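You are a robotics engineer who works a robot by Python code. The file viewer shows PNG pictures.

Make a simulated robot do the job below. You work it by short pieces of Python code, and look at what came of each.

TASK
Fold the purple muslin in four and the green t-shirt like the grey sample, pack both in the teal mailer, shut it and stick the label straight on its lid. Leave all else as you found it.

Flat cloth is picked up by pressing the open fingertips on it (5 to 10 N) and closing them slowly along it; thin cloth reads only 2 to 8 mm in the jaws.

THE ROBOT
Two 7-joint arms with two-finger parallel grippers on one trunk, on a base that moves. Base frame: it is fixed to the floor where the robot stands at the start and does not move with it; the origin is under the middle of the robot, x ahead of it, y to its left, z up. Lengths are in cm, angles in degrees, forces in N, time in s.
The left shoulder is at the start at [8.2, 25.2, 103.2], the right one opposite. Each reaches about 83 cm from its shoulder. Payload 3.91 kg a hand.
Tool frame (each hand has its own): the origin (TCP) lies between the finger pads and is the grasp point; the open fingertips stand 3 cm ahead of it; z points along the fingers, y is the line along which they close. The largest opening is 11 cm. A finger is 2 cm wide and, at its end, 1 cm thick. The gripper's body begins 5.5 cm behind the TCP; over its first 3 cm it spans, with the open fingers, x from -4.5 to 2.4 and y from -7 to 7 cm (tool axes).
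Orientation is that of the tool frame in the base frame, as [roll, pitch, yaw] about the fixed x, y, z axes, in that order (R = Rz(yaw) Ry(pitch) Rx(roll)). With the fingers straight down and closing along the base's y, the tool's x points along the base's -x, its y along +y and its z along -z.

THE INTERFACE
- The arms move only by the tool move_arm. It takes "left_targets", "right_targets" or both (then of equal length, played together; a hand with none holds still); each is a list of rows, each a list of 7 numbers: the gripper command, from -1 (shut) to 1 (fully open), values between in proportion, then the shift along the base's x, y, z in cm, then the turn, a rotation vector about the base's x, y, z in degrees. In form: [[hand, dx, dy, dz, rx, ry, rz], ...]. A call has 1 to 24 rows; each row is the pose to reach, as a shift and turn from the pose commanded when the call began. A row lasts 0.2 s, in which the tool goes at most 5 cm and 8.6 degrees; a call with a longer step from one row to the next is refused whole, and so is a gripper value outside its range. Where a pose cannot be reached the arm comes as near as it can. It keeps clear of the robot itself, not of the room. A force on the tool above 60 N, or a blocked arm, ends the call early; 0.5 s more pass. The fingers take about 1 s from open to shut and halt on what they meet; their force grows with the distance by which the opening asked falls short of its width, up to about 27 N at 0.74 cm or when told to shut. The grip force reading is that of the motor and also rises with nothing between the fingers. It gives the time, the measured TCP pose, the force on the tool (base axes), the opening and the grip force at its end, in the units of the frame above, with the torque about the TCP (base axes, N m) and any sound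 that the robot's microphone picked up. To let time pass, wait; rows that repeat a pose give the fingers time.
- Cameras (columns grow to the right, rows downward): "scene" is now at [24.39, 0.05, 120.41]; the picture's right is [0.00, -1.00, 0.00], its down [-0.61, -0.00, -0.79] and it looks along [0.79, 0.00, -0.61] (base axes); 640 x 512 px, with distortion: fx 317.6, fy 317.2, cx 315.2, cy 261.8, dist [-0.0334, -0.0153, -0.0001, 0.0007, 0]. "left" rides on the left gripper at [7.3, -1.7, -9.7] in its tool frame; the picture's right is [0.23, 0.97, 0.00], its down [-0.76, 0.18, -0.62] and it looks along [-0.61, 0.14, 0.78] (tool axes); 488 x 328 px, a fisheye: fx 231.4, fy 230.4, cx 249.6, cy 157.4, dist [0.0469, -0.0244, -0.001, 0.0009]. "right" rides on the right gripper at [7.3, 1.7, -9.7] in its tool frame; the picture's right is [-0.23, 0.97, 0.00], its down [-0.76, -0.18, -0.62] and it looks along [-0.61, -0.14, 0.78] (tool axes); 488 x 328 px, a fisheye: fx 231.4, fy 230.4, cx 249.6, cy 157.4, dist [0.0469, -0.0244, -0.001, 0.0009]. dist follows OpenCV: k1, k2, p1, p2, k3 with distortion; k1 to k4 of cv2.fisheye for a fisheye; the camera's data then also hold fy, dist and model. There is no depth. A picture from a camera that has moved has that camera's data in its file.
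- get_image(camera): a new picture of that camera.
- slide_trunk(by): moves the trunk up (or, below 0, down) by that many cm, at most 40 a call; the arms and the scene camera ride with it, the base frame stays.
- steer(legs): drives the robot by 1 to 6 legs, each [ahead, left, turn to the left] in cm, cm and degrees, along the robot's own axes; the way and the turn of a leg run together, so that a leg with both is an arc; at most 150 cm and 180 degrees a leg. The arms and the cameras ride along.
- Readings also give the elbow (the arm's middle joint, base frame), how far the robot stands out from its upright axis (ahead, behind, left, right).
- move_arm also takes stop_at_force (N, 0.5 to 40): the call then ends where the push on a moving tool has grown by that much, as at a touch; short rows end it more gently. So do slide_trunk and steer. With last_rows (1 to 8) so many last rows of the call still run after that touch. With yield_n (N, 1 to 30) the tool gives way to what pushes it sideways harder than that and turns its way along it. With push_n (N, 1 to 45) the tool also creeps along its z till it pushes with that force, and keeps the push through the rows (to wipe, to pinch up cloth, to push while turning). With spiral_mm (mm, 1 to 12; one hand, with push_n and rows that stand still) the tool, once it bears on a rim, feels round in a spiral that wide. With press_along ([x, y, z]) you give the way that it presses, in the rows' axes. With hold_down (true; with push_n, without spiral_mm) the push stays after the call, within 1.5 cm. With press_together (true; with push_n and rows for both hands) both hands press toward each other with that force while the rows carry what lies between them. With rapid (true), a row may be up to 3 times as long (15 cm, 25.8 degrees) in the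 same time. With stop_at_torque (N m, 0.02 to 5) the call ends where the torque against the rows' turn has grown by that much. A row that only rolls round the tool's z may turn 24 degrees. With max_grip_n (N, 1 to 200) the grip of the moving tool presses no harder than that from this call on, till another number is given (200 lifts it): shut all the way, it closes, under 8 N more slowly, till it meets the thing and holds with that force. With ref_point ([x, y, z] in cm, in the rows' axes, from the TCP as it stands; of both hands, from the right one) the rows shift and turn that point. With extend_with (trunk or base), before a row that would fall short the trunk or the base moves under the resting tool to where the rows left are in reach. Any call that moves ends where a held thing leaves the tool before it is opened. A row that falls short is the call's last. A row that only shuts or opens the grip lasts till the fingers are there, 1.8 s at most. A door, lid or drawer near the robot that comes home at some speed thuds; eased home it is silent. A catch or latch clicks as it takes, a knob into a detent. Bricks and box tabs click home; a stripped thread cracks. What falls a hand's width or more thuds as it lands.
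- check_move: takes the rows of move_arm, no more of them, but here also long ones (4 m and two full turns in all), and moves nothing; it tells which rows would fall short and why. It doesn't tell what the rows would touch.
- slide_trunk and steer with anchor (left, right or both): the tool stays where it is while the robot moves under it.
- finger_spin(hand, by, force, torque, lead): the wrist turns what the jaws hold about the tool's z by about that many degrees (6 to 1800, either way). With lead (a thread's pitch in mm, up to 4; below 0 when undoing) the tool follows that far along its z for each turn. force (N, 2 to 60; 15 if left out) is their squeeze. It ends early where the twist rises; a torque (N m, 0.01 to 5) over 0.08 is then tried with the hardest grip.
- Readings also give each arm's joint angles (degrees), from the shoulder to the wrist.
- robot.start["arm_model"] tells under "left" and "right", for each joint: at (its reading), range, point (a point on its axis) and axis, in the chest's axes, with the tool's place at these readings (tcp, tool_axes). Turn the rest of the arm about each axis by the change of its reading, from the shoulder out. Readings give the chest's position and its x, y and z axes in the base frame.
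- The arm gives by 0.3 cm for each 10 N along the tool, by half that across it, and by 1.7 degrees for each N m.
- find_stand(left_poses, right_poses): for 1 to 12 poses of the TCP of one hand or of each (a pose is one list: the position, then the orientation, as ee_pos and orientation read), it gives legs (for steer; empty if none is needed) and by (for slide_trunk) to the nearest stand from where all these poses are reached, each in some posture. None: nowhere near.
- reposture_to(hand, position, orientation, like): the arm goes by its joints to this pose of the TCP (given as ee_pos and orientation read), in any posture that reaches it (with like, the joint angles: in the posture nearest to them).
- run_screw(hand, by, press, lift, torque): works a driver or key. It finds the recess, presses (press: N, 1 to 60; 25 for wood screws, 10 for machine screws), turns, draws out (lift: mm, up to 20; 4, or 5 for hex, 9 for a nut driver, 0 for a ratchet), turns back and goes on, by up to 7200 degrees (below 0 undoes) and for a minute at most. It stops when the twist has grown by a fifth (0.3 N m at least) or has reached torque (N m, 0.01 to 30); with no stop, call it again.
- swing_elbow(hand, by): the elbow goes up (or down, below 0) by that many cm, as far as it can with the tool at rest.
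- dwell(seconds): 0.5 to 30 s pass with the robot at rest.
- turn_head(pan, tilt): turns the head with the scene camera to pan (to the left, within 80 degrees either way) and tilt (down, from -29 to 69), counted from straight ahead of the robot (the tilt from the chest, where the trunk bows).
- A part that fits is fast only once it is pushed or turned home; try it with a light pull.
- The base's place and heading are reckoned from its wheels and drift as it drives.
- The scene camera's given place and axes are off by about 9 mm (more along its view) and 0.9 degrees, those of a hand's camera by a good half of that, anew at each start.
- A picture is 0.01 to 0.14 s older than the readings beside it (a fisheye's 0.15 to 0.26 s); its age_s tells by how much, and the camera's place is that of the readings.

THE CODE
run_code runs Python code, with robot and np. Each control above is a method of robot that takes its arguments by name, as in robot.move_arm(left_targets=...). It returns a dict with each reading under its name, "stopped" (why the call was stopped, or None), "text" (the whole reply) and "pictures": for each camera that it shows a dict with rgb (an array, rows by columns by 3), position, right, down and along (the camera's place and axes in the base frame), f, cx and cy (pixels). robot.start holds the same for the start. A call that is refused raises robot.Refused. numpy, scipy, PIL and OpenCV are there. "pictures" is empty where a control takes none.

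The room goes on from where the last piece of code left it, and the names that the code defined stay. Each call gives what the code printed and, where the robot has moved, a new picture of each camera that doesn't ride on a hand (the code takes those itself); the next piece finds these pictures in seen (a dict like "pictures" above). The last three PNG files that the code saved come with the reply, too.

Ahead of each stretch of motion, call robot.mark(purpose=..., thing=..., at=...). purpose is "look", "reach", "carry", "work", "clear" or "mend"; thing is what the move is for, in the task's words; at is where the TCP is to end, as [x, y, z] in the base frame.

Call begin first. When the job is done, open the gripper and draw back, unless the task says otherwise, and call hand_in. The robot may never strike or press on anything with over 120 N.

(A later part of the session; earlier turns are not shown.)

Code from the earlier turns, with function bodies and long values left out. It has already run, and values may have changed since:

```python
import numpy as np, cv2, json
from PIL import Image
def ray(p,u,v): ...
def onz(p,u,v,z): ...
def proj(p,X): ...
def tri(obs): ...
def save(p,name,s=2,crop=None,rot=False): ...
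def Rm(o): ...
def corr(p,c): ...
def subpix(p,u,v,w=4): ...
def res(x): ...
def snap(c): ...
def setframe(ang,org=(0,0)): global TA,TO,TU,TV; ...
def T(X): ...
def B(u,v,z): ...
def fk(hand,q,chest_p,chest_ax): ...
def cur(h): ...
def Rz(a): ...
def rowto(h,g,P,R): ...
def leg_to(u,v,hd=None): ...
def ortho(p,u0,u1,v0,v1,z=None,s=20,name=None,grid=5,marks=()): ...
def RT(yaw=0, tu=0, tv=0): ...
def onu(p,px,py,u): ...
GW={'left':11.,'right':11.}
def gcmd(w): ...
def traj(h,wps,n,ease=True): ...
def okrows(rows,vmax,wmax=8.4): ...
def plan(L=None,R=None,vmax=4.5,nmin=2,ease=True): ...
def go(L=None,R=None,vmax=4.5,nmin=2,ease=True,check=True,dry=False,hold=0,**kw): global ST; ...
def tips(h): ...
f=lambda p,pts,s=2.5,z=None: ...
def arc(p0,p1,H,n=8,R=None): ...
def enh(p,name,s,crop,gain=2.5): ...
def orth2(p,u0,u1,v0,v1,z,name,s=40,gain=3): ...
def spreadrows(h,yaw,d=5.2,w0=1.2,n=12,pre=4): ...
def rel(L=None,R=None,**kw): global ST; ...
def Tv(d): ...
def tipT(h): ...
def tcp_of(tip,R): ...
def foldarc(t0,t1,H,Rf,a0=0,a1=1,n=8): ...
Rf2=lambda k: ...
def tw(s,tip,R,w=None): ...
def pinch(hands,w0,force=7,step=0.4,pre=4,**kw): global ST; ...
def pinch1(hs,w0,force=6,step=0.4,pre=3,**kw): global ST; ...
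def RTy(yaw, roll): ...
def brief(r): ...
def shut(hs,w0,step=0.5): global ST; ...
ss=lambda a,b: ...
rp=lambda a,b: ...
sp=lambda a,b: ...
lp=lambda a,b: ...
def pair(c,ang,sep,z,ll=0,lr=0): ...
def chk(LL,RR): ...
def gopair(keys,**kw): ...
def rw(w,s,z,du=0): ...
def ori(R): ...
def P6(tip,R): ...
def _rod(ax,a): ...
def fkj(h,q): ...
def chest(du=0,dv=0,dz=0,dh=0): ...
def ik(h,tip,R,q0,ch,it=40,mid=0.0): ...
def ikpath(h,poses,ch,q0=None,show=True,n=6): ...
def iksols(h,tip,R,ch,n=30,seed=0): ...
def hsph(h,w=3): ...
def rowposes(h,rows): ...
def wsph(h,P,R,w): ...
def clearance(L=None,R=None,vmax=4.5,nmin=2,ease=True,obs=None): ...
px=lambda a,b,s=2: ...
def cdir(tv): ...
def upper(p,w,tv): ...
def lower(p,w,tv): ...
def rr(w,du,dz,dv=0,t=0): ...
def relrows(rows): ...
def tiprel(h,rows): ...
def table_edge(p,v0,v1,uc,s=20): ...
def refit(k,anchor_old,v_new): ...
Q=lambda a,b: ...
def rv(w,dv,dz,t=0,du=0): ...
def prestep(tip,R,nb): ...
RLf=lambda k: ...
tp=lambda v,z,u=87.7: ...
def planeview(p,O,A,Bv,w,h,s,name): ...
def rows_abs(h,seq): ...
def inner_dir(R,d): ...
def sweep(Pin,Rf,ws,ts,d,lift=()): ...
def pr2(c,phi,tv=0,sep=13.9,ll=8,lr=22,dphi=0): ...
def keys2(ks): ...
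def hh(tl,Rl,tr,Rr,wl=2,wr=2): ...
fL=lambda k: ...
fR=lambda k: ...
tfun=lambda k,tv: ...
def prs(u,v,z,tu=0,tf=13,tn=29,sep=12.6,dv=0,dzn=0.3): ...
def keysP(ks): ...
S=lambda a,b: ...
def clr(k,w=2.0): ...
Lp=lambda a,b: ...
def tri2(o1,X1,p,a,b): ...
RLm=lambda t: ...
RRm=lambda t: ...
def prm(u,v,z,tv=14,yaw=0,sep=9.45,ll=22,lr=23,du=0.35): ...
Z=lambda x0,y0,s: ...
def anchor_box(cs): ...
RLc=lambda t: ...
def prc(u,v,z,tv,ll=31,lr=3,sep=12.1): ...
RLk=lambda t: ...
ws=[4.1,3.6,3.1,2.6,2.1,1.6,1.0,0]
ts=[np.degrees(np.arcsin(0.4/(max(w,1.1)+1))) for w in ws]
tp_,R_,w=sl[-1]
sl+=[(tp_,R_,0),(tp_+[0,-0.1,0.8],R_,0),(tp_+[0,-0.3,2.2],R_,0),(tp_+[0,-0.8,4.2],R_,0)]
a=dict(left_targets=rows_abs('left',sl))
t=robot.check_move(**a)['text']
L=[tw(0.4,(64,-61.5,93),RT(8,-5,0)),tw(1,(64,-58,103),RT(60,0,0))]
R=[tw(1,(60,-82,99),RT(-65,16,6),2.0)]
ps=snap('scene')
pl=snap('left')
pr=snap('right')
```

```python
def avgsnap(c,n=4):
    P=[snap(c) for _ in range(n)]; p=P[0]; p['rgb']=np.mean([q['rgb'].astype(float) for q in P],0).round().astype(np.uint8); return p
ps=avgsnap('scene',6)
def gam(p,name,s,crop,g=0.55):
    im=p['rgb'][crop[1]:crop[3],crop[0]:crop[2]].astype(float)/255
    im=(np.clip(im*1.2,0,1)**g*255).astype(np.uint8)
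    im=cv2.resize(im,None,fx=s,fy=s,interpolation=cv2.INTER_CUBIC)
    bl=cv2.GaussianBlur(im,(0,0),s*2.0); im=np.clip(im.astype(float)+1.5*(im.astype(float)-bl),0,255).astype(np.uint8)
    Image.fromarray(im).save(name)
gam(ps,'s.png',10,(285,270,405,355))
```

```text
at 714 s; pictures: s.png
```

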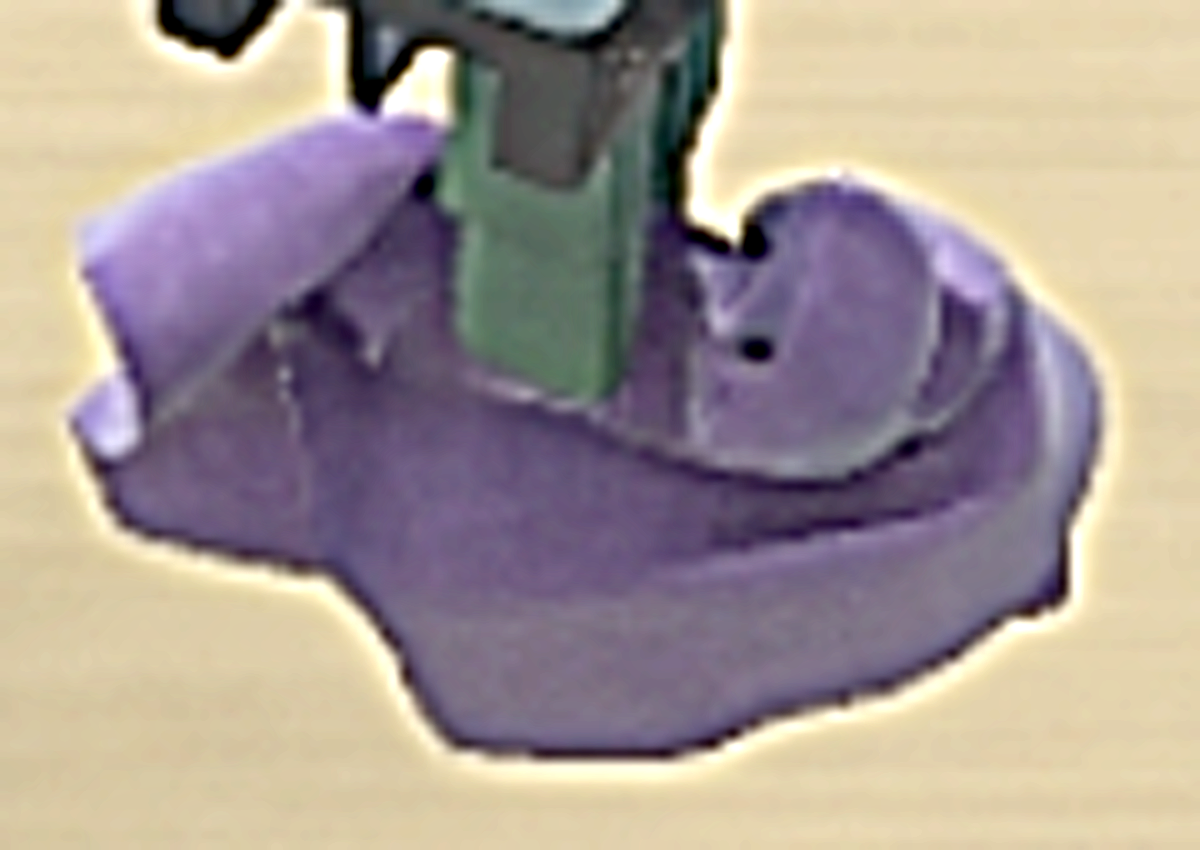

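```python
L=[tw(0.28,(64.5,-47,101.5),RT(15,4,0)),tw(0.42,(64.5,-41.5,96.5),RT(0,12,0)),tw(0.56,(64.5,-46,92.8),RT(0,16,0)),tw(0.72,(64.5,-52.5,89.2),RT(0,17,0)),tw(0.86,(64.5,-57,86),RT(0,17,0)),tw(1,(64.5,-60.3,83.4),RT(0,15,0))]
clearance(L,None,vmax=3); go(L,None,vmax=3,dry=True)
```

```text
n 28 hand-hand [10. 10. 11. 12. 13. 15. 16. 18. 20. 22. 24. 26. 25. 22. 20. 18. 16. 14. 12. 11. 11. 10. 10. 10.  9.  9.  9.  9.] {}
CHECK n= 28 every row is in reach
at 714 s; pictures: scene
```

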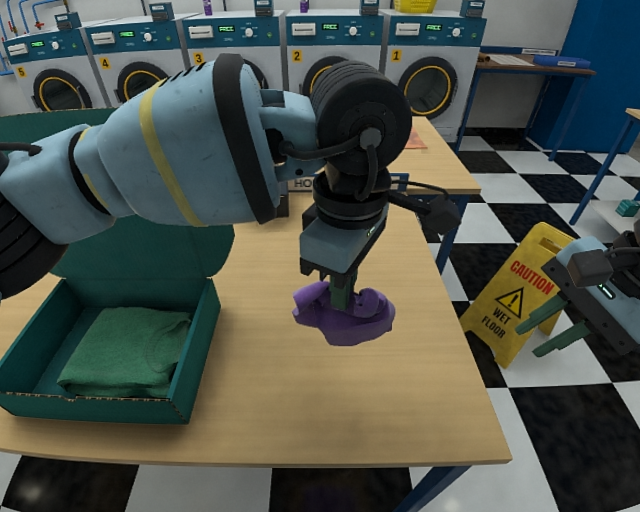

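```python
robot.mark(purpose='mend',thing='purple muslin',at=list(map(float,B(64.5,-61,86.3))))
go(L,None,vmax=3)
ps=avgsnap('scene',4); gam(ps,'s.png',8,(270,320,420,440)); pl=snap('left'); save(pl,'l0.png',2); orth2(pl,54,78,-68,-44,82.7,'l.png',s=36,gain=2.0)
```

```text
rows 28
l tip [ 64.59 -60.3   83.48] ori [164.5, 0.0, -160.2] F [0.52 0.56 1.2 ] M [0.04 0.03 0.01] w 0.33 gf 27.2 q7 -99.1 elb [ 57. -37. 111.]
r tip [ 60.   -82.01  98.98] ori [167.5, -12.0, 136.7] F [-0.21 -0.88 -0.1 ] M [ 0.12 -0.04  0.02] w 2.04 gf 0.1 q7 -63.6 elb [  37. -111.  118.]
t 721.0 base [ 18.51 -54.64] 19.5 stopped None []
at 721 s; pictures: scene, s.png, l0.png, l.png
```

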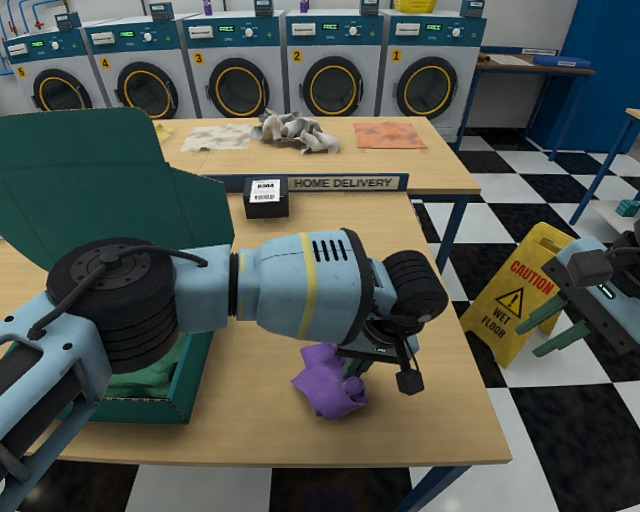

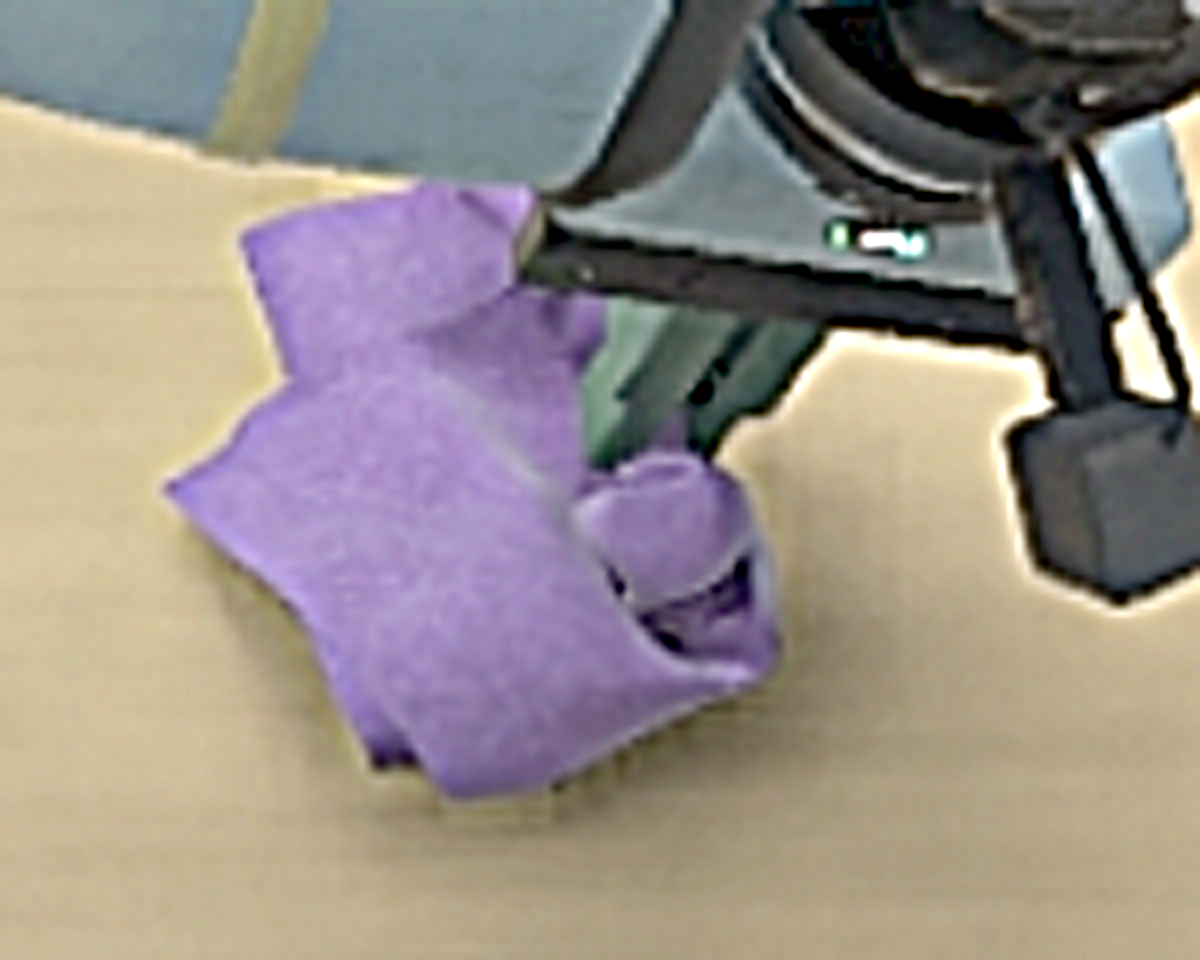

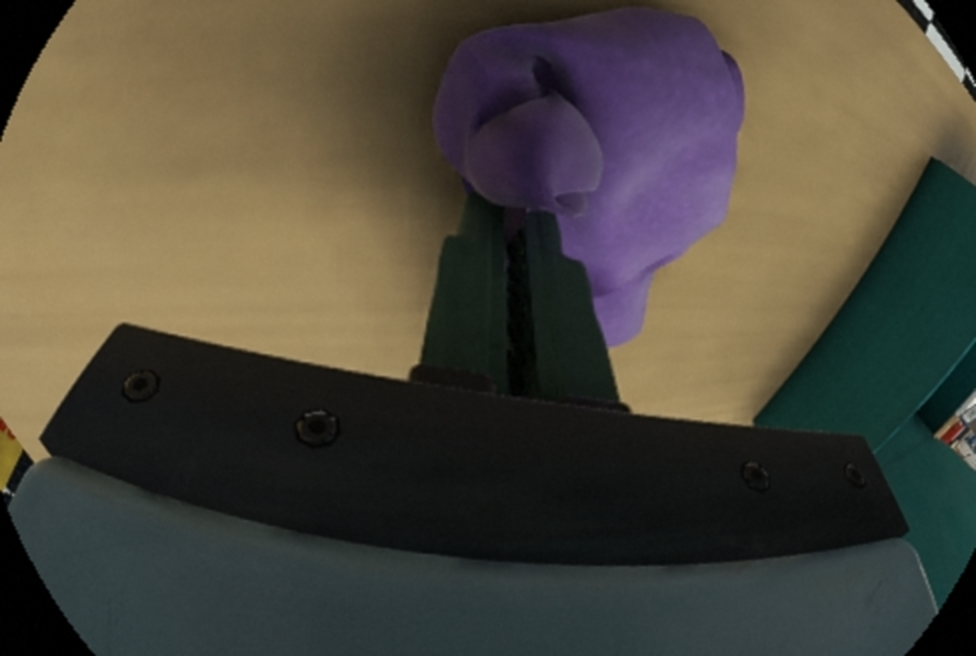

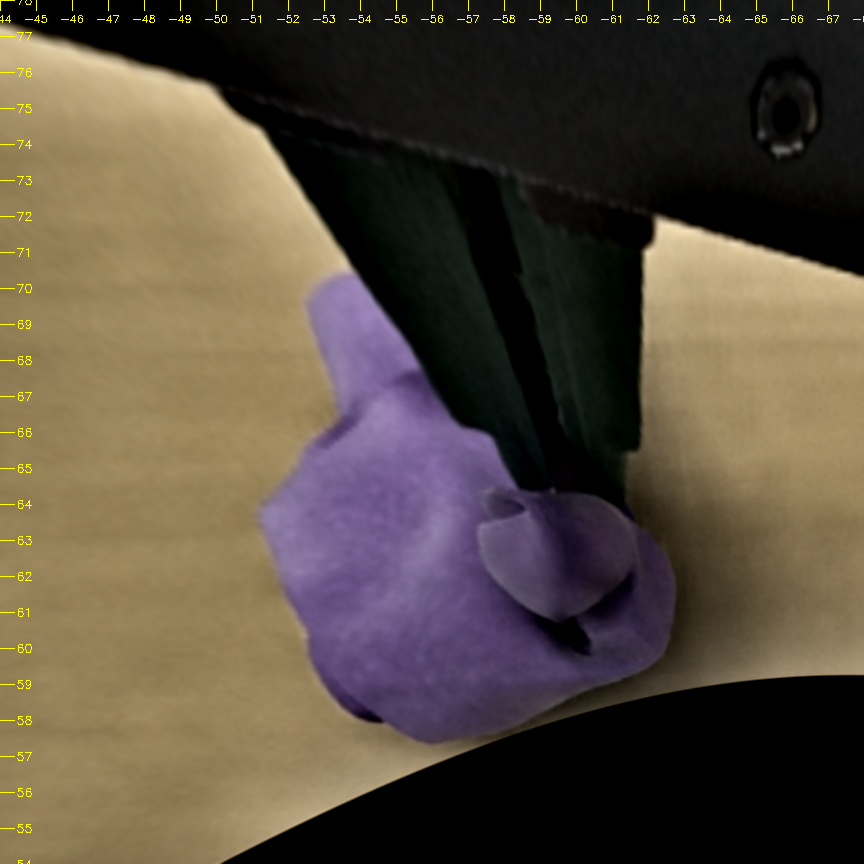

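```python
Lr=[(1.7,0,0,-0.1),(1.7,0,-1.2,-0.25),(1.7,0,-2.5,-0.3),(1.7,0,-3.8,-0.3),(1.7,0,-5.0,-0.1),(1.7,0,-5.8,1.5),(1.7,0,-5.5,4.5)]
print(robot.check_move(left_targets=relrows(Lr))['text'], hh(np.array([64.5,-66.2,85]),cur('left')[1],tipT('right'),cur('right')[1],1.7,2))
```

```text
left hand would fall short: row 5, 6, 7 (row 5: the arm would meet the robot's body; short by 0.6 cm and 0.0 degrees; no clear posture reaches the last pose from here; it does with the base 10.0 cm ahead and 0.0 to the left; it does with the tool turned by [-14.0, -5.0, 0.0] degrees about the base axes; with extend_with the robot looks for a place from which the rows are in reach) 3.2
at 721 s; pictures: scene
```

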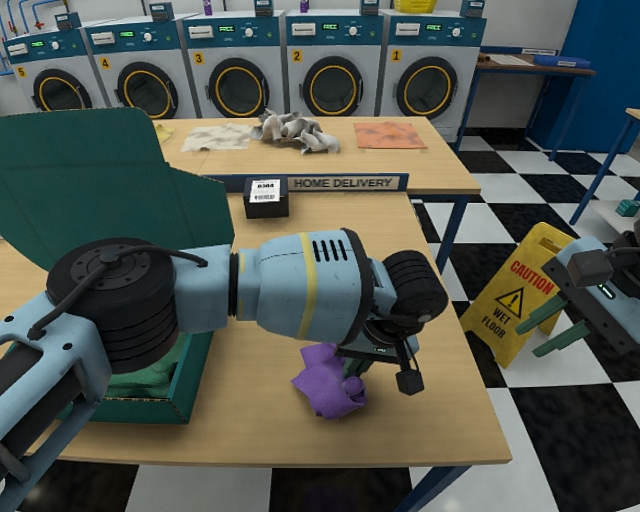

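```python
sq=[((64.5,-60.3,83.4),RT(0,14,0),1.7),((64.5,-61.5,83.25),RT(0,11,0),1.7),((64.5,-62.8,83.2),RT(0,8,0),1.7),((64.5,-64.1,83.2),RT(0,5,0),1.7),((64.5,-65.3,83.4),RT(0,2,0),1.7),((64.5,-66.1,85),RT(0,0,0),1.7),((65.5,-65,88),RT(0,0,0),1.7),((67.5,-62.5,90.5),RT(0,0,0),1.7),((69.5,-60,92),RT(0,0,0),1.7),((70.5,-58.5,92.5),RT(0,0,0),1.7)]
a=dict(left_targets=rows_abs('left',sq)); t=robot.check_move(**a)['text']; print(t)
if 'every' in t:
    ST=robot.move_arm(**a); GW['left']=1.7; brief(ST)
    ps=avgsnap('scene',4); gam(ps,'s.png',8,(270,320,420,440)); pl=snap('left'); save(pl,'l0.png',2); orth2(pl,54,78,-70,-46,82.7,'l.png',s=36,gain=2.0)
```

```text
every row is in reach
l tip [ 70.49 -58.48  92.45] ori [-179.8, 0.1, -160.7] F [ 0.22 -0.29 -0.4 ] M [0.05 0.02 0.  ] w 1.74 gf 0.1 q7 -108.7 elb [ 58. -30. 115.]
r tip [ 60.01 -82.    98.97] ori [167.5, -12.0, 136.7] F [-0.05 -0.73  0.  ] M [ 0.11 -0.02  0.03] w 2.04 gf 0.1 q7 -63.6 elb [  37. -111.  118.]
t 723.5 base [ 18.51 -54.64] 19.5 stopped None []
at 724 s; pictures: scene, s.png, l0.png, l.png
```

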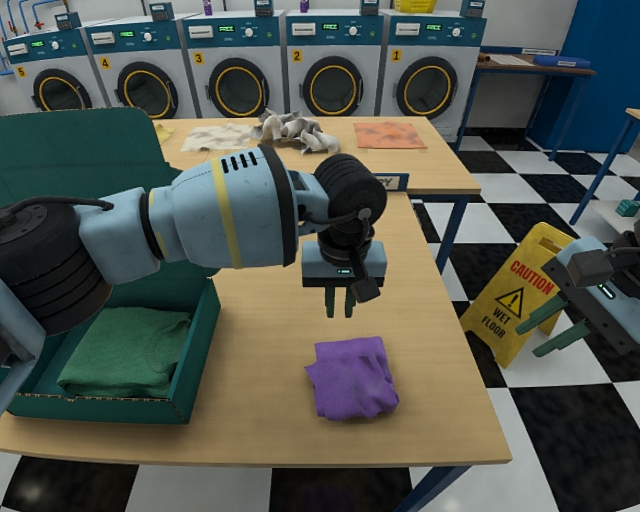

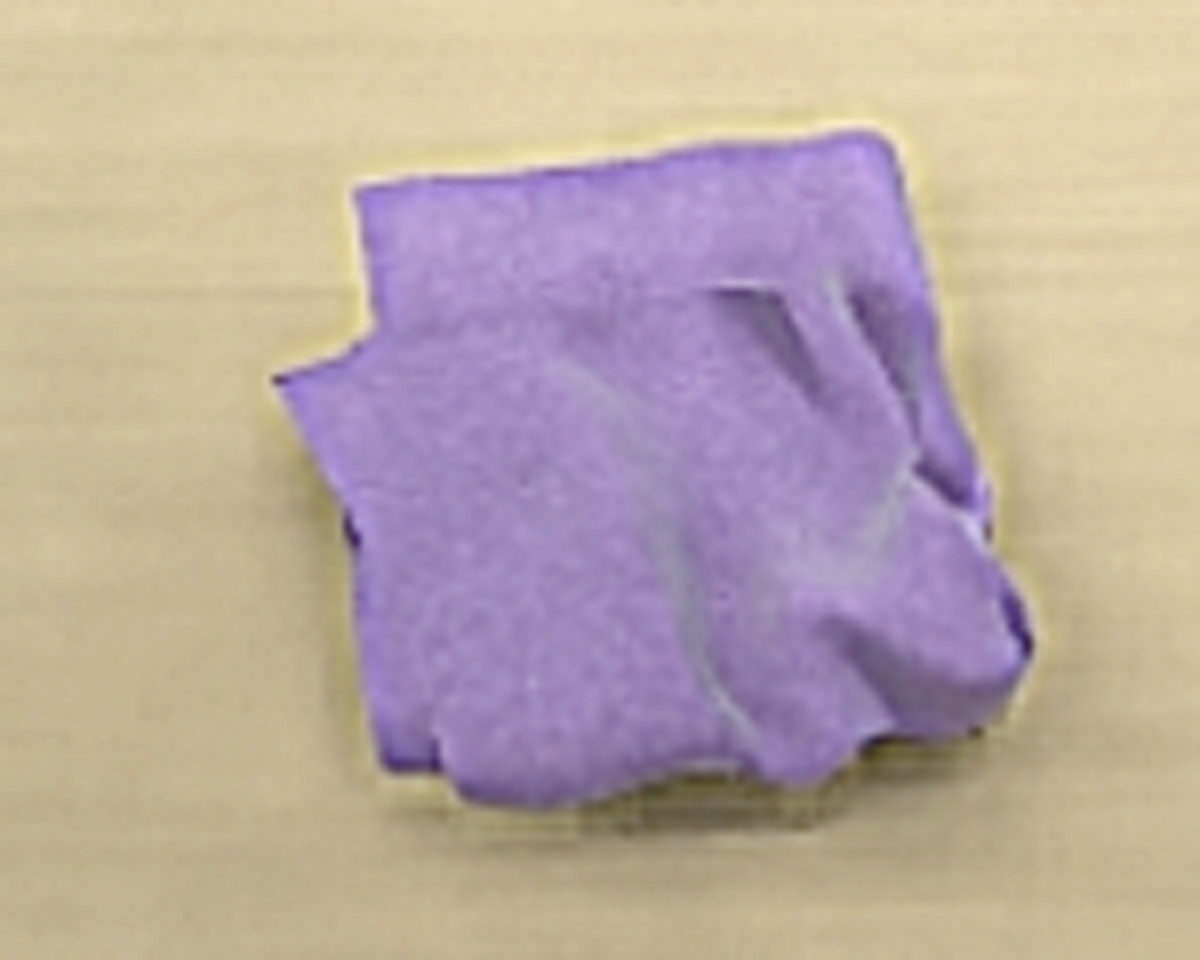

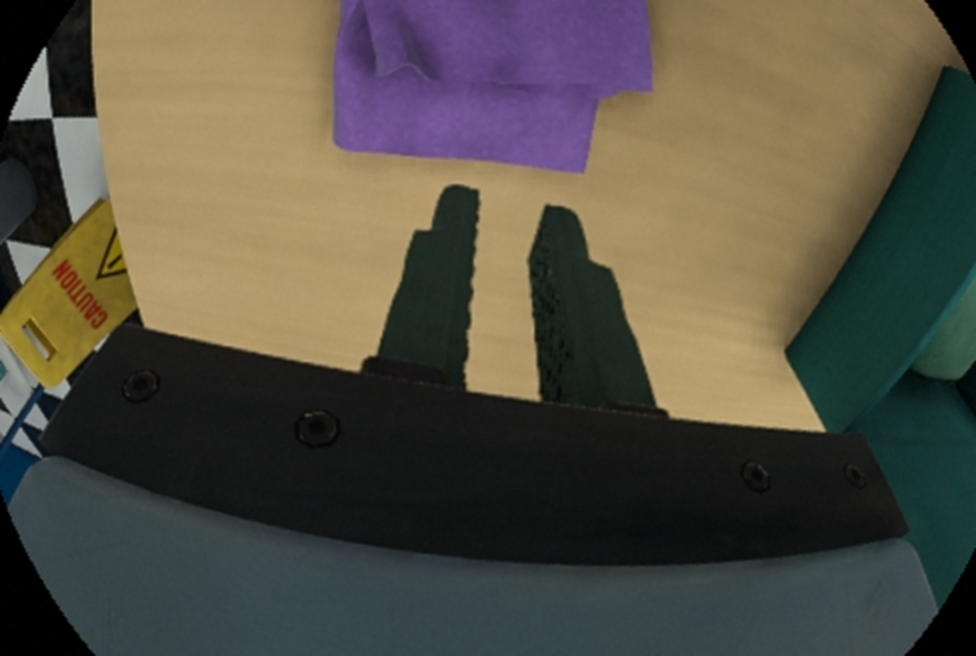

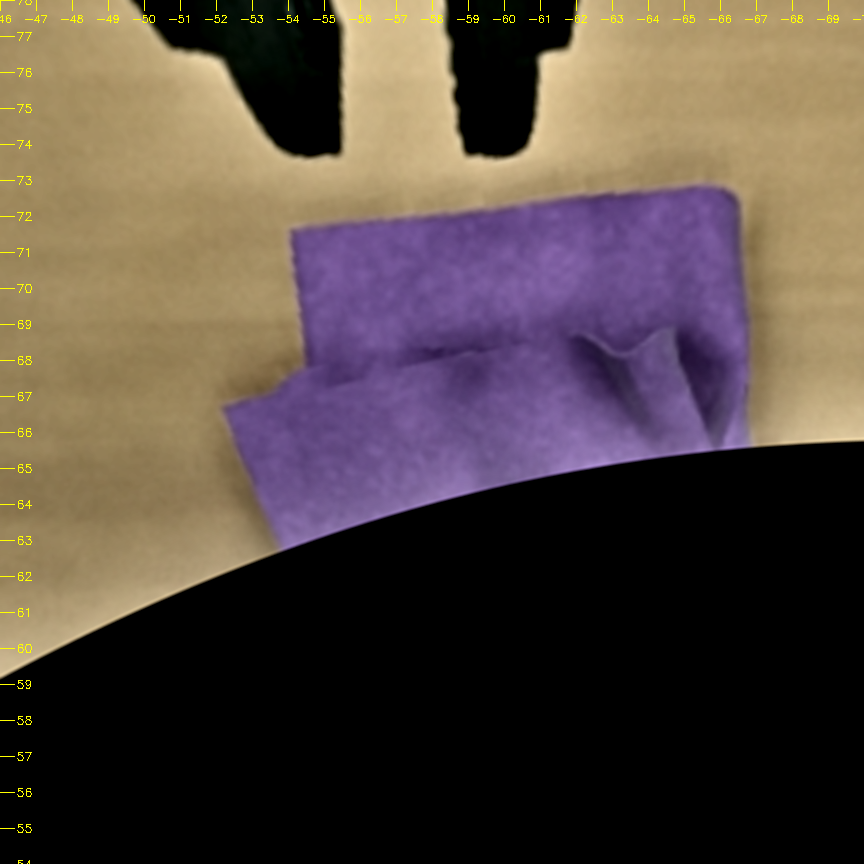

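```python
robot.mark(purpose='mend',thing='purple muslin',at=list(map(float,B(65,-59,85.5))))
go([tw(1,(65.6,-59,86.5),RT(3,0,0),5.0)],None,vmax=3)
pl=avgsnap('left',3); orth2(pl,55,77,-70,-48,82.8,'l0.png',s=40,gain=2.5)
```

```text
rows 4
l tip [ 65.57 -59.04  86.46] ori [-179.9, 0.2, -157.3] F [ 0.19 -0.07 -0.4 ] M [0.02 0.02 0.01] w 5.03 gf 0.1 q7 -96.0 elb [ 58. -29. 111.]
r tip [ 60.01 -82.    98.99] ori [167.5, -12.0, 136.7] F [-0.14 -0.69  0.1 ] M [ 0.1  -0.02  0.01] w 2.04 gf 0.0 q7 -63.6 elb [  37. -111.  118.]
t 724.8 base [ 18.51 -54.64] 19.5 stopped None []
at 725 s; pictures: scene, l0.png
```

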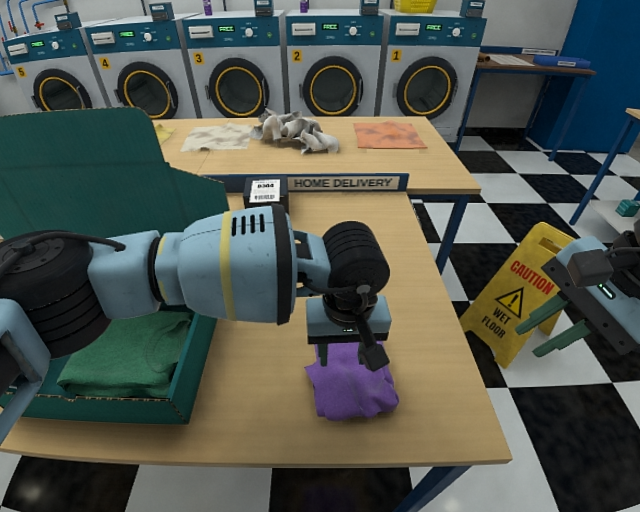

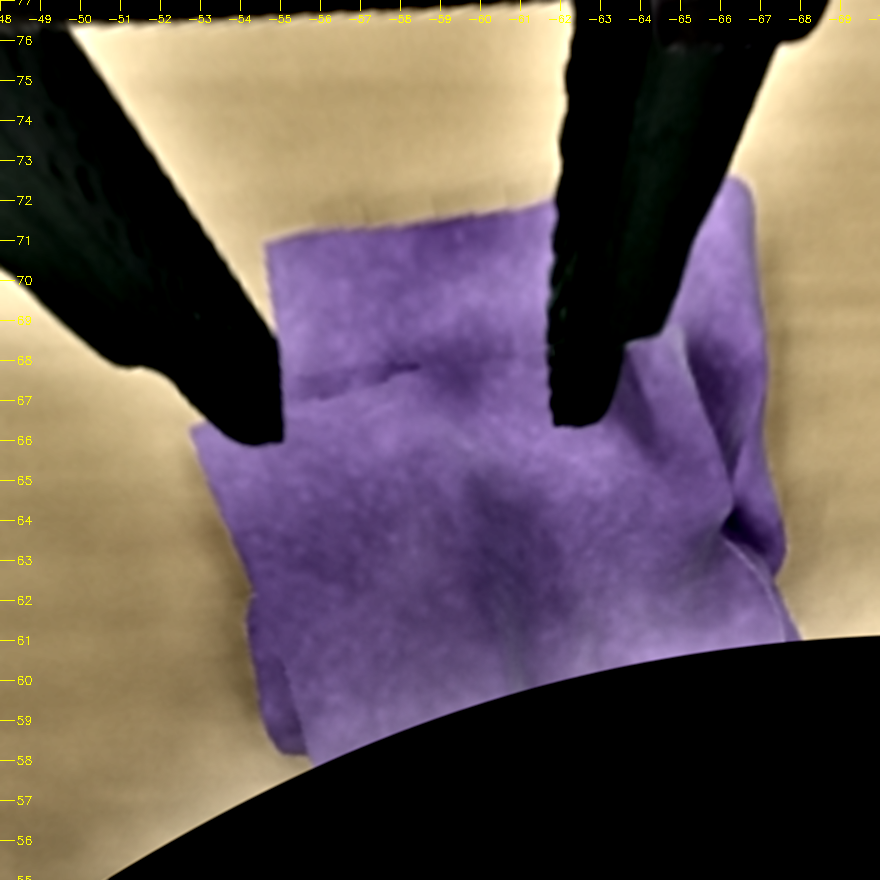

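```python
go([tw(1,(65.0,-59.4,82.85),RT(3,0,0),5.0)],None,vmax=1.5)
rel(L=[(5.0,d,-d/3,0) for d in(0,0,0,0,0.4,0.9,1.5,2.0,2.3)],push_n=3.0)
pl=avgsnap('left',3); orth2(pl,55,77,-70,-48,82.8,'l0.png',s=40,gain=2.5); ps=avgsnap('scene',4); gam(ps,'s.png',8,(270,320,420,440))
```

```text
rows 4
l tip [ 64.98 -59.35  82.86] ori [-180.0, -0.3, -157.3] F [ 0.07  0.19 -0.1 ] M [-0.02  0.02  0.  ] w 5.03 gf 0.1 q7 -96.1 elb [ 57. -30. 109.]
r tip [ 60.01 -82.    98.98] ori [167.5, -12.0, 136.7] F [-0.08 -0.82 -0.1 ] M [ 0.13 -0.02  0.02] w 2.04 gf 0.1 q7 -63.6 elb [  37. -111.  118.]
t 726.0 base [ 18.51 -54.64] 19.5 stopped None []
l tip [ 67.3 -60.2  82.5] ori [179.8, 0.0, -157.3] F [ 0.03 -0.22  2.1 ] M [0.05 0.05 0.01] w 4.96 gf 0.1 q7 -100.5 elb [ 57. -32. 109.]
r tip [ 60.   -82.01  98.98] ori [167.5, -12.0, 136.7] F [-0.11 -0.92 -0.1 ] M [ 0.13 -0.02  0.02] w 2.04 gf 0.0 q7 -63.6 elb [  37. -111.  118.]
t 728.8 base [ 18.51 -54.64] 19.5 stopped None []
at 729 s; pictures: scene, l0.png, s.png
```

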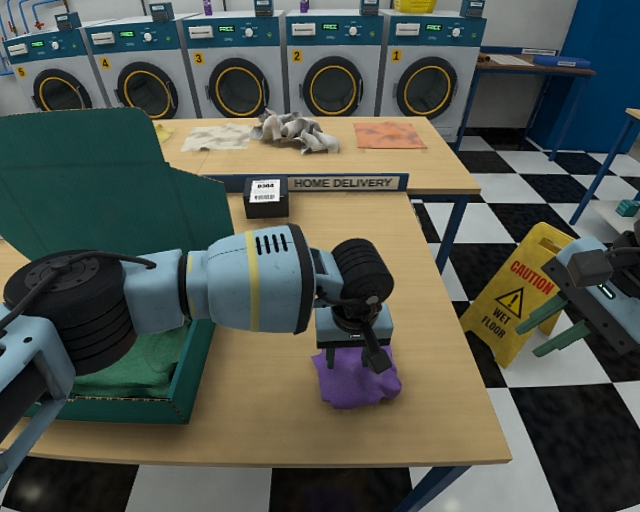

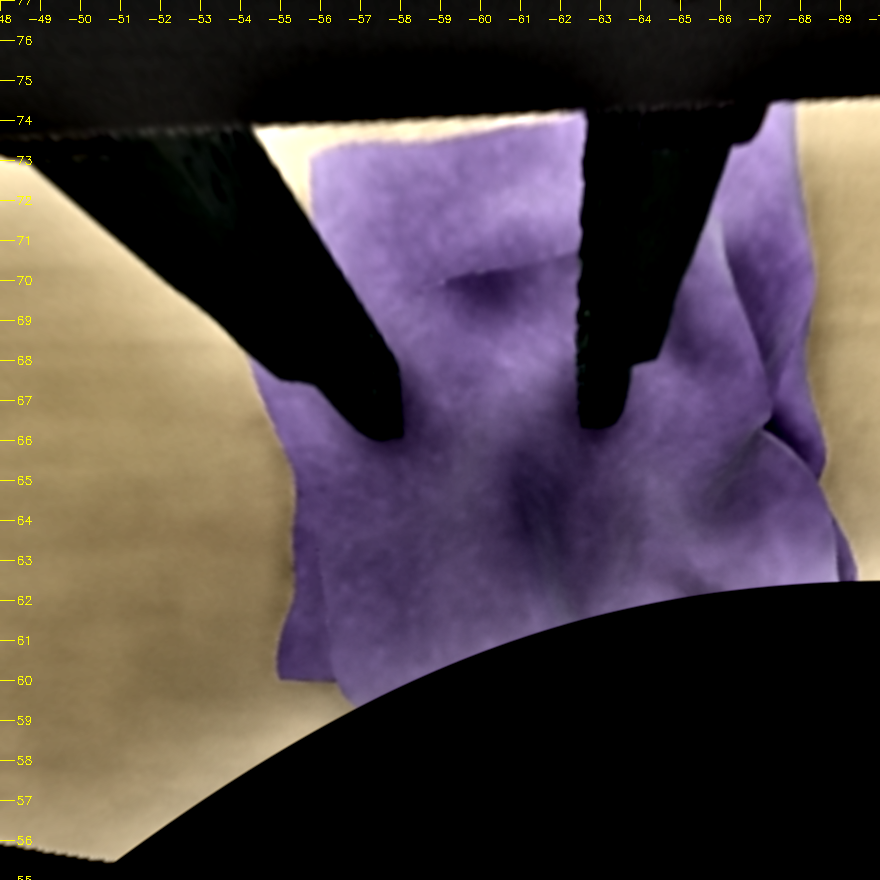

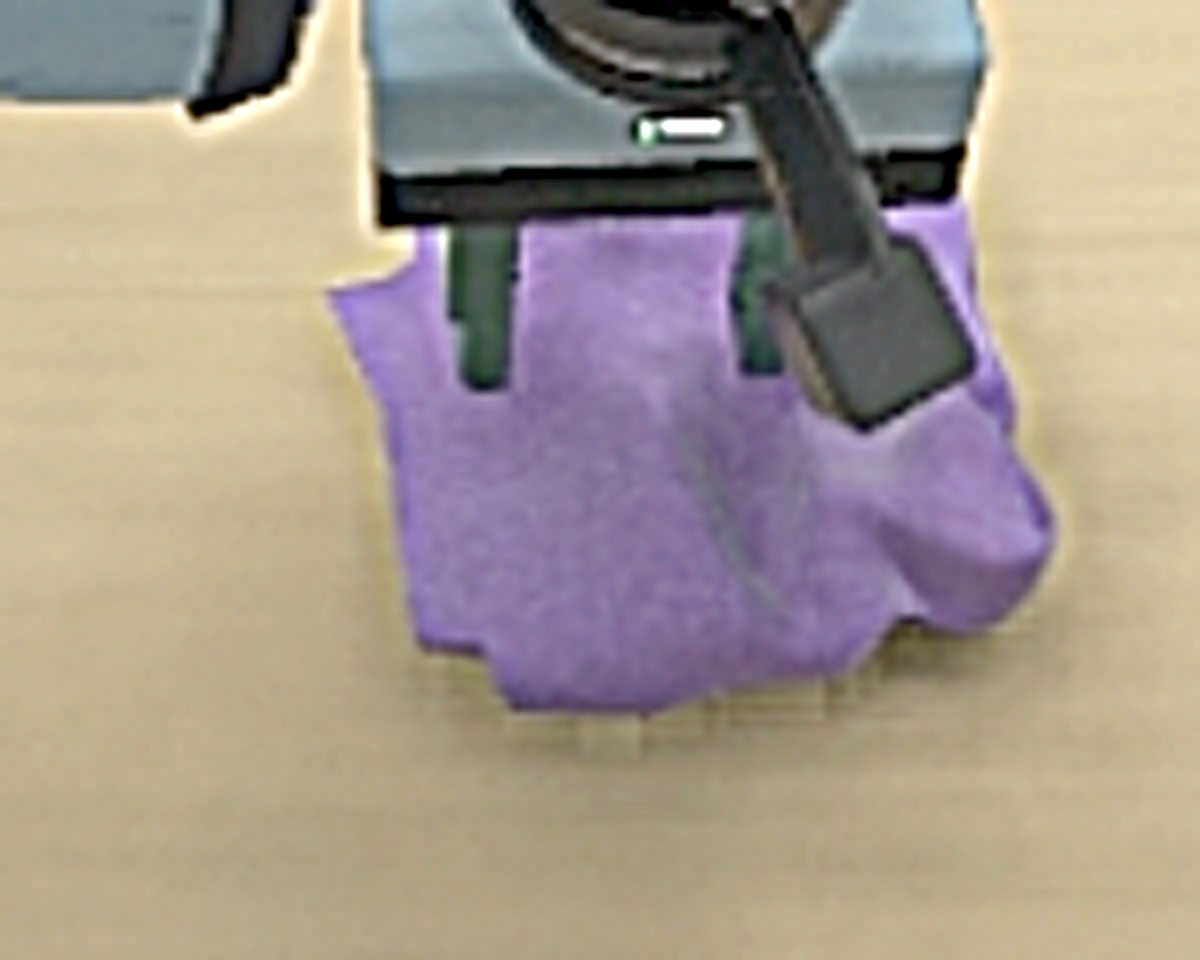

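```python
RLe=lambda t:Rz(12)@RT(90,0,t)
L=[tw(0.15,(67.4,-60.2,84.2),RT(6,0,0),5.0),tw(0.55,(68.5,-60.2,86),RT(58,0,0),4.6),tw(1,(69.3,-60.0,85),RLe(0),4.2)]
clearance(L,None); go(L,None)
pl=avgsnap('left',3); orth2(pl,58,80,-71,-49,82.8,'l0.png',s=40,gain=2.5); save(pl,'l.png',2)
```

```text
n 24 hand-hand [15. 15. 15. 14. 14. 14. 14. 13. 13. 12. 11. 11. 11. 11. 12. 12. 12. 13. 13. 14. 14. 14. 15. 15.] {}
rows 24
l tip [ 69.28 -59.91  84.9 ] ori [180.0, -0.2, -58.6] F [ 0.26  0.12 -0.3 ] M [-0.01  0.04  0.  ] w 4.37 gf 0.1 q7 -5.6 elb [ 57. -32. 109.]
r tip [ 60.01 -82.    98.98] ori [167.5, -12.0, 136.7] F [-0.17 -0.79  0.  ] M [ 0.13 -0.03  0.02] w 2.04 gf 0.1 q7 -63.6 elb [  37. -111.  118.]
t 734.1 base [ 18.51 -54.64] 19.5 stopped None []
at 734 s; pictures: scene, l0.png, l.png
```

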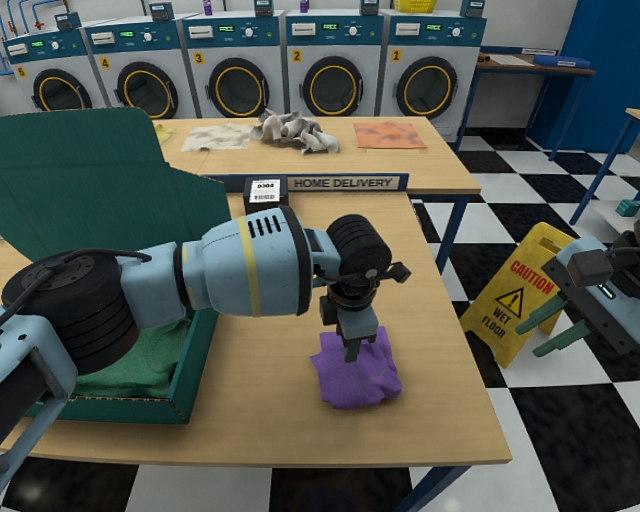

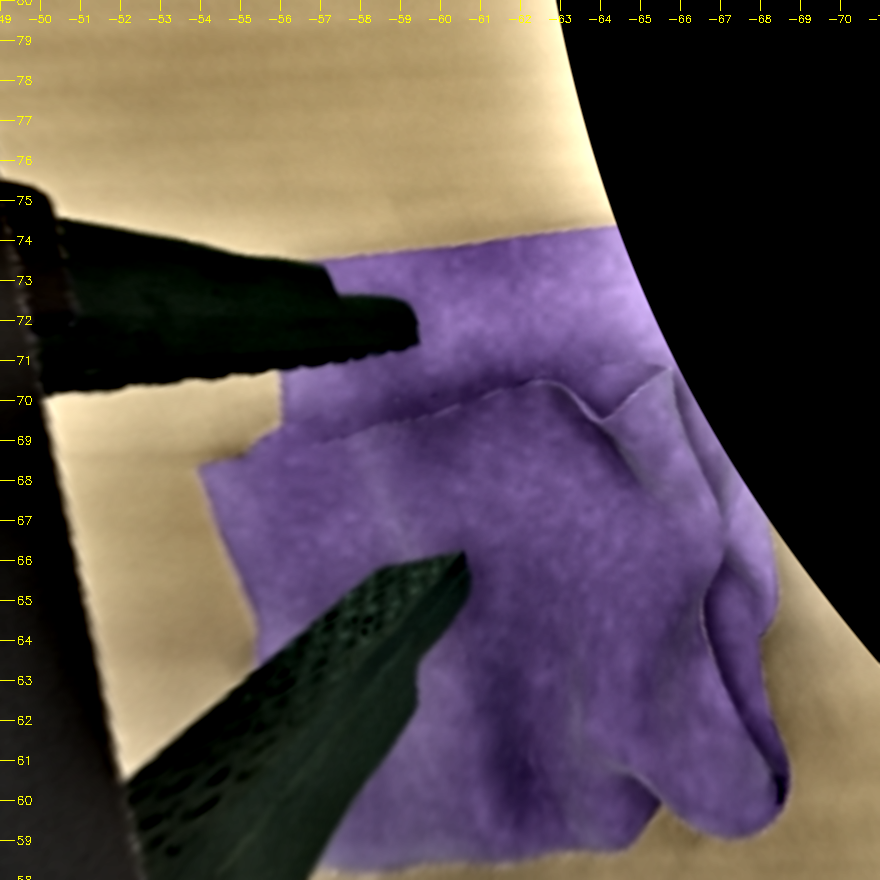

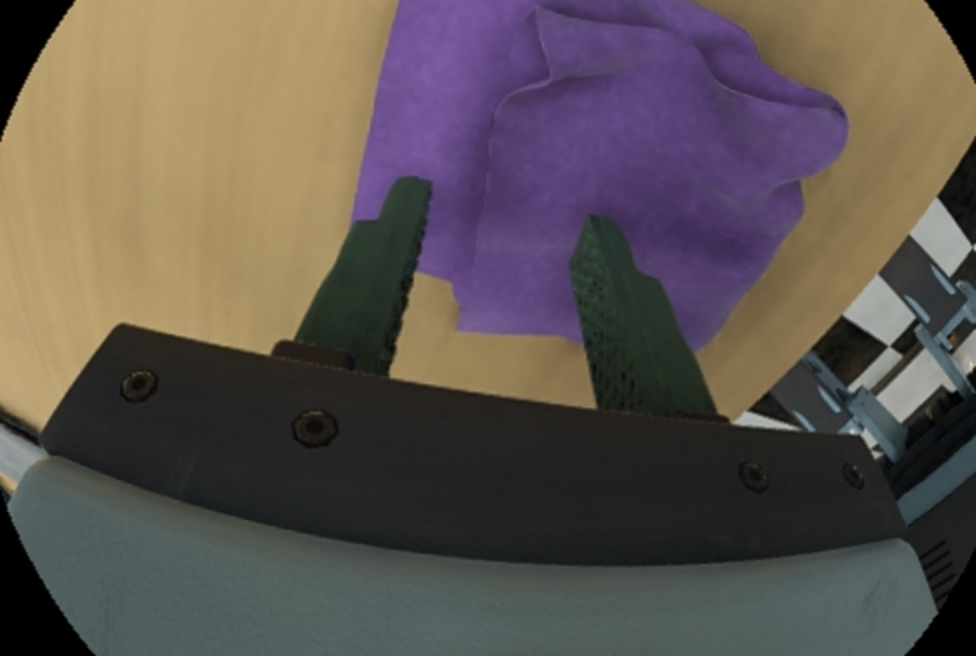

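```python
go([tw(1,(68.7,-60.3,82.8),RLe(0),4.37)],None,vmax=1.2)
rel(L=[(4.37,0,0,0)]*5,push_n=2.8,press_along=[0,0,-1])
tp=[T(x) for x in tips('left')]; print(np.round(tp,2))
pl=avgsnap('left',2); save(pl,'l.png',2)
```

```text
rows 2
l tip [ 68.7  -60.4   82.76] ori [180.0, -0.1, -58.6] F [ 0.18 -0.38 -0.5 ] M [ 0.06  0.03 -0.01] w 4.37 gf 0.0 q7 -5.0 elb [ 57. -32. 108.]
r tip [ 60.01 -82.    98.98] ori [167.5, -12.0, 136.7] F [-0.08 -0.82  0.  ] M [ 0.1  -0.01  0.02] w 2.04 gf 0.1 q7 -63.6 elb [  37. -111.  118.]
t 734.8 base [ 18.51 -54.64] 19.5 stopped None []
l tip [ 68.7  -60.38  82.42] ori [179.9, -0.2, -58.6] F [-0.06  0.13  3.7 ] M [ 0.04  0.11 -0.02] w 4.37 gf 0.1 q7 -5.3 elb [ 57. -32. 108.]
r tip [ 59.99 -81.99  98.98] ori [167.5, -12.0, 136.7] F [-0.17 -0.79 -0.1 ] M [ 0.12 -0.03  0.01] w 2.04 gf 0.1 q7 -63.6 elb [  37. -111.  118.]
t 736.0 base [ 18.51 -54.64] 19.5 stopped None []
[[ 71.05 -60.91  82.42]
 [ 70.64 -58.95  82.41]
 [ 66.77 -61.8   82.43]
 [ 66.36 -59.85  82.42]]
at 736 s; pictures: scene, l.png
```

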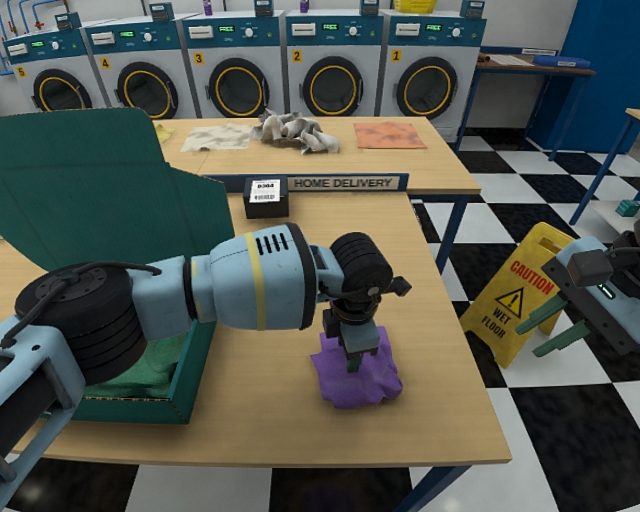

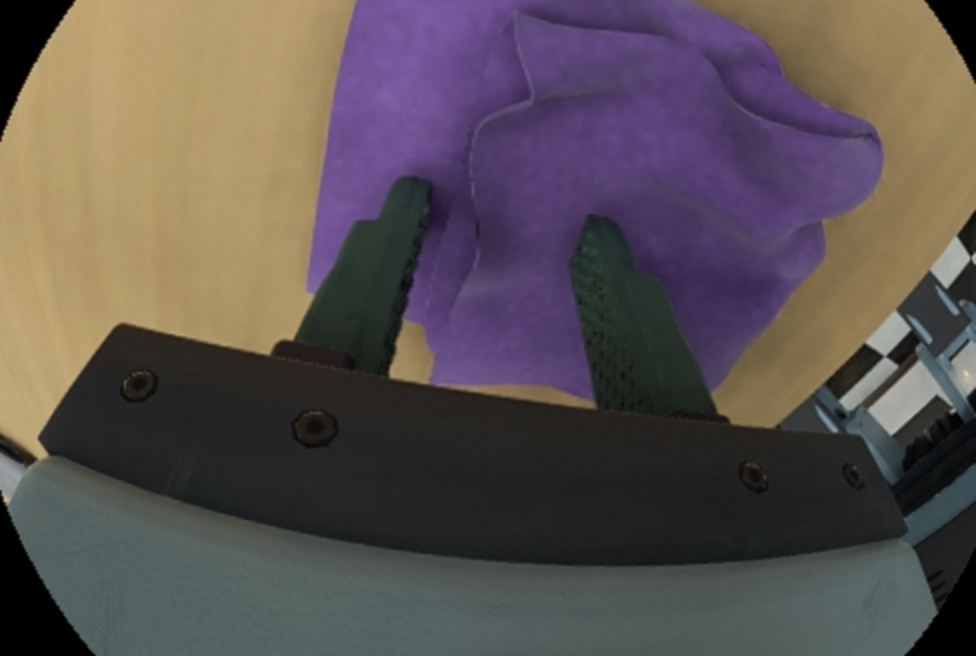

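```python
Pin=(66.57,-60.83,82.40)
sl=sweep(Pin,RLe,[3.9,3.4,2.9],[0,0,0],(-1,0,0))
ST=robot.move_arm(left_targets=rows_abs('left',sl)); GW['left']=2.9; brief(ST)
pl=avgsnap('left',2); save(pl,'l.png',2)
```

```text
l tip [ 68.09 -60.5   82.43] ori [-179.8, 0.1, -58.2] F [1.65 0.47 4.3 ] M [-0.02  0.1   0.  ] w 2.77 gf 0.1 q7 -3.4 elb [ 57. -32. 108.]
r tip [ 60.   -82.    98.97] ori [167.5, -12.0, 136.7] F [-0.21 -0.88  0.1 ] M [ 0.12 -0.03  0.02] w 2.04 gf 0.1 q7 -63.6 elb [  37. -111.  118.]
t 736.9 base [ 18.52 -54.64] 19.5 stopped None []
at 737 s; pictures: scene, l.png
```

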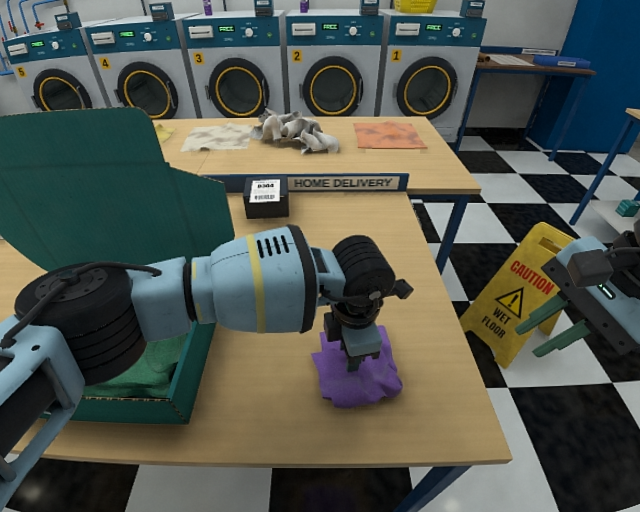

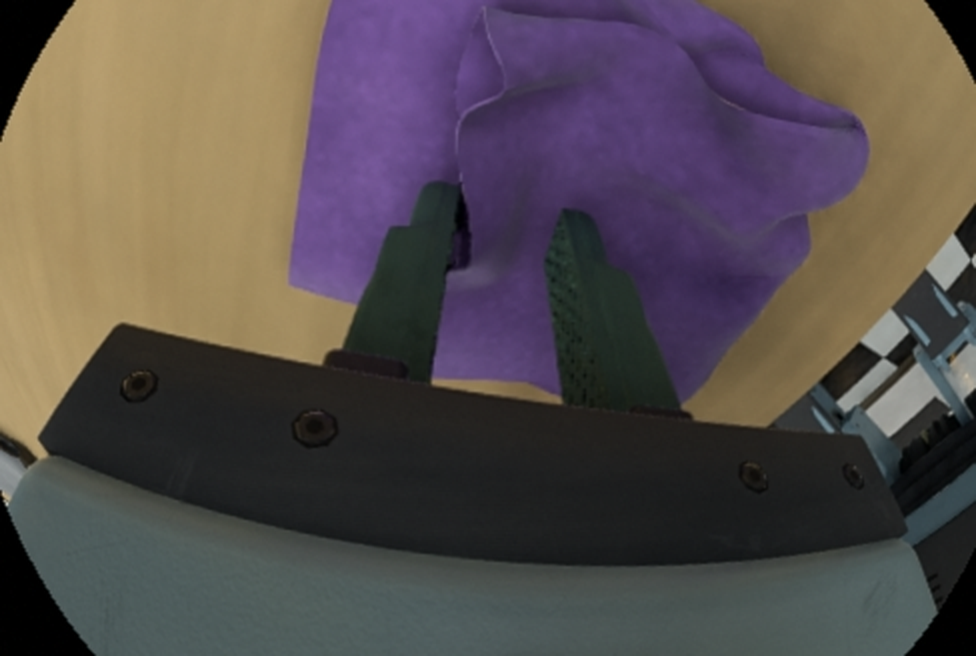

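```python
pl=avgsnap('left',5); gam(pl,'l.png',7,(170,0,330,170),g=0.6)
ps=avgsnap('scene',5); gam(ps,'s.png',10,(300,320,410,415))
```

```text
at 737 s; pictures: l.png, s.png
```

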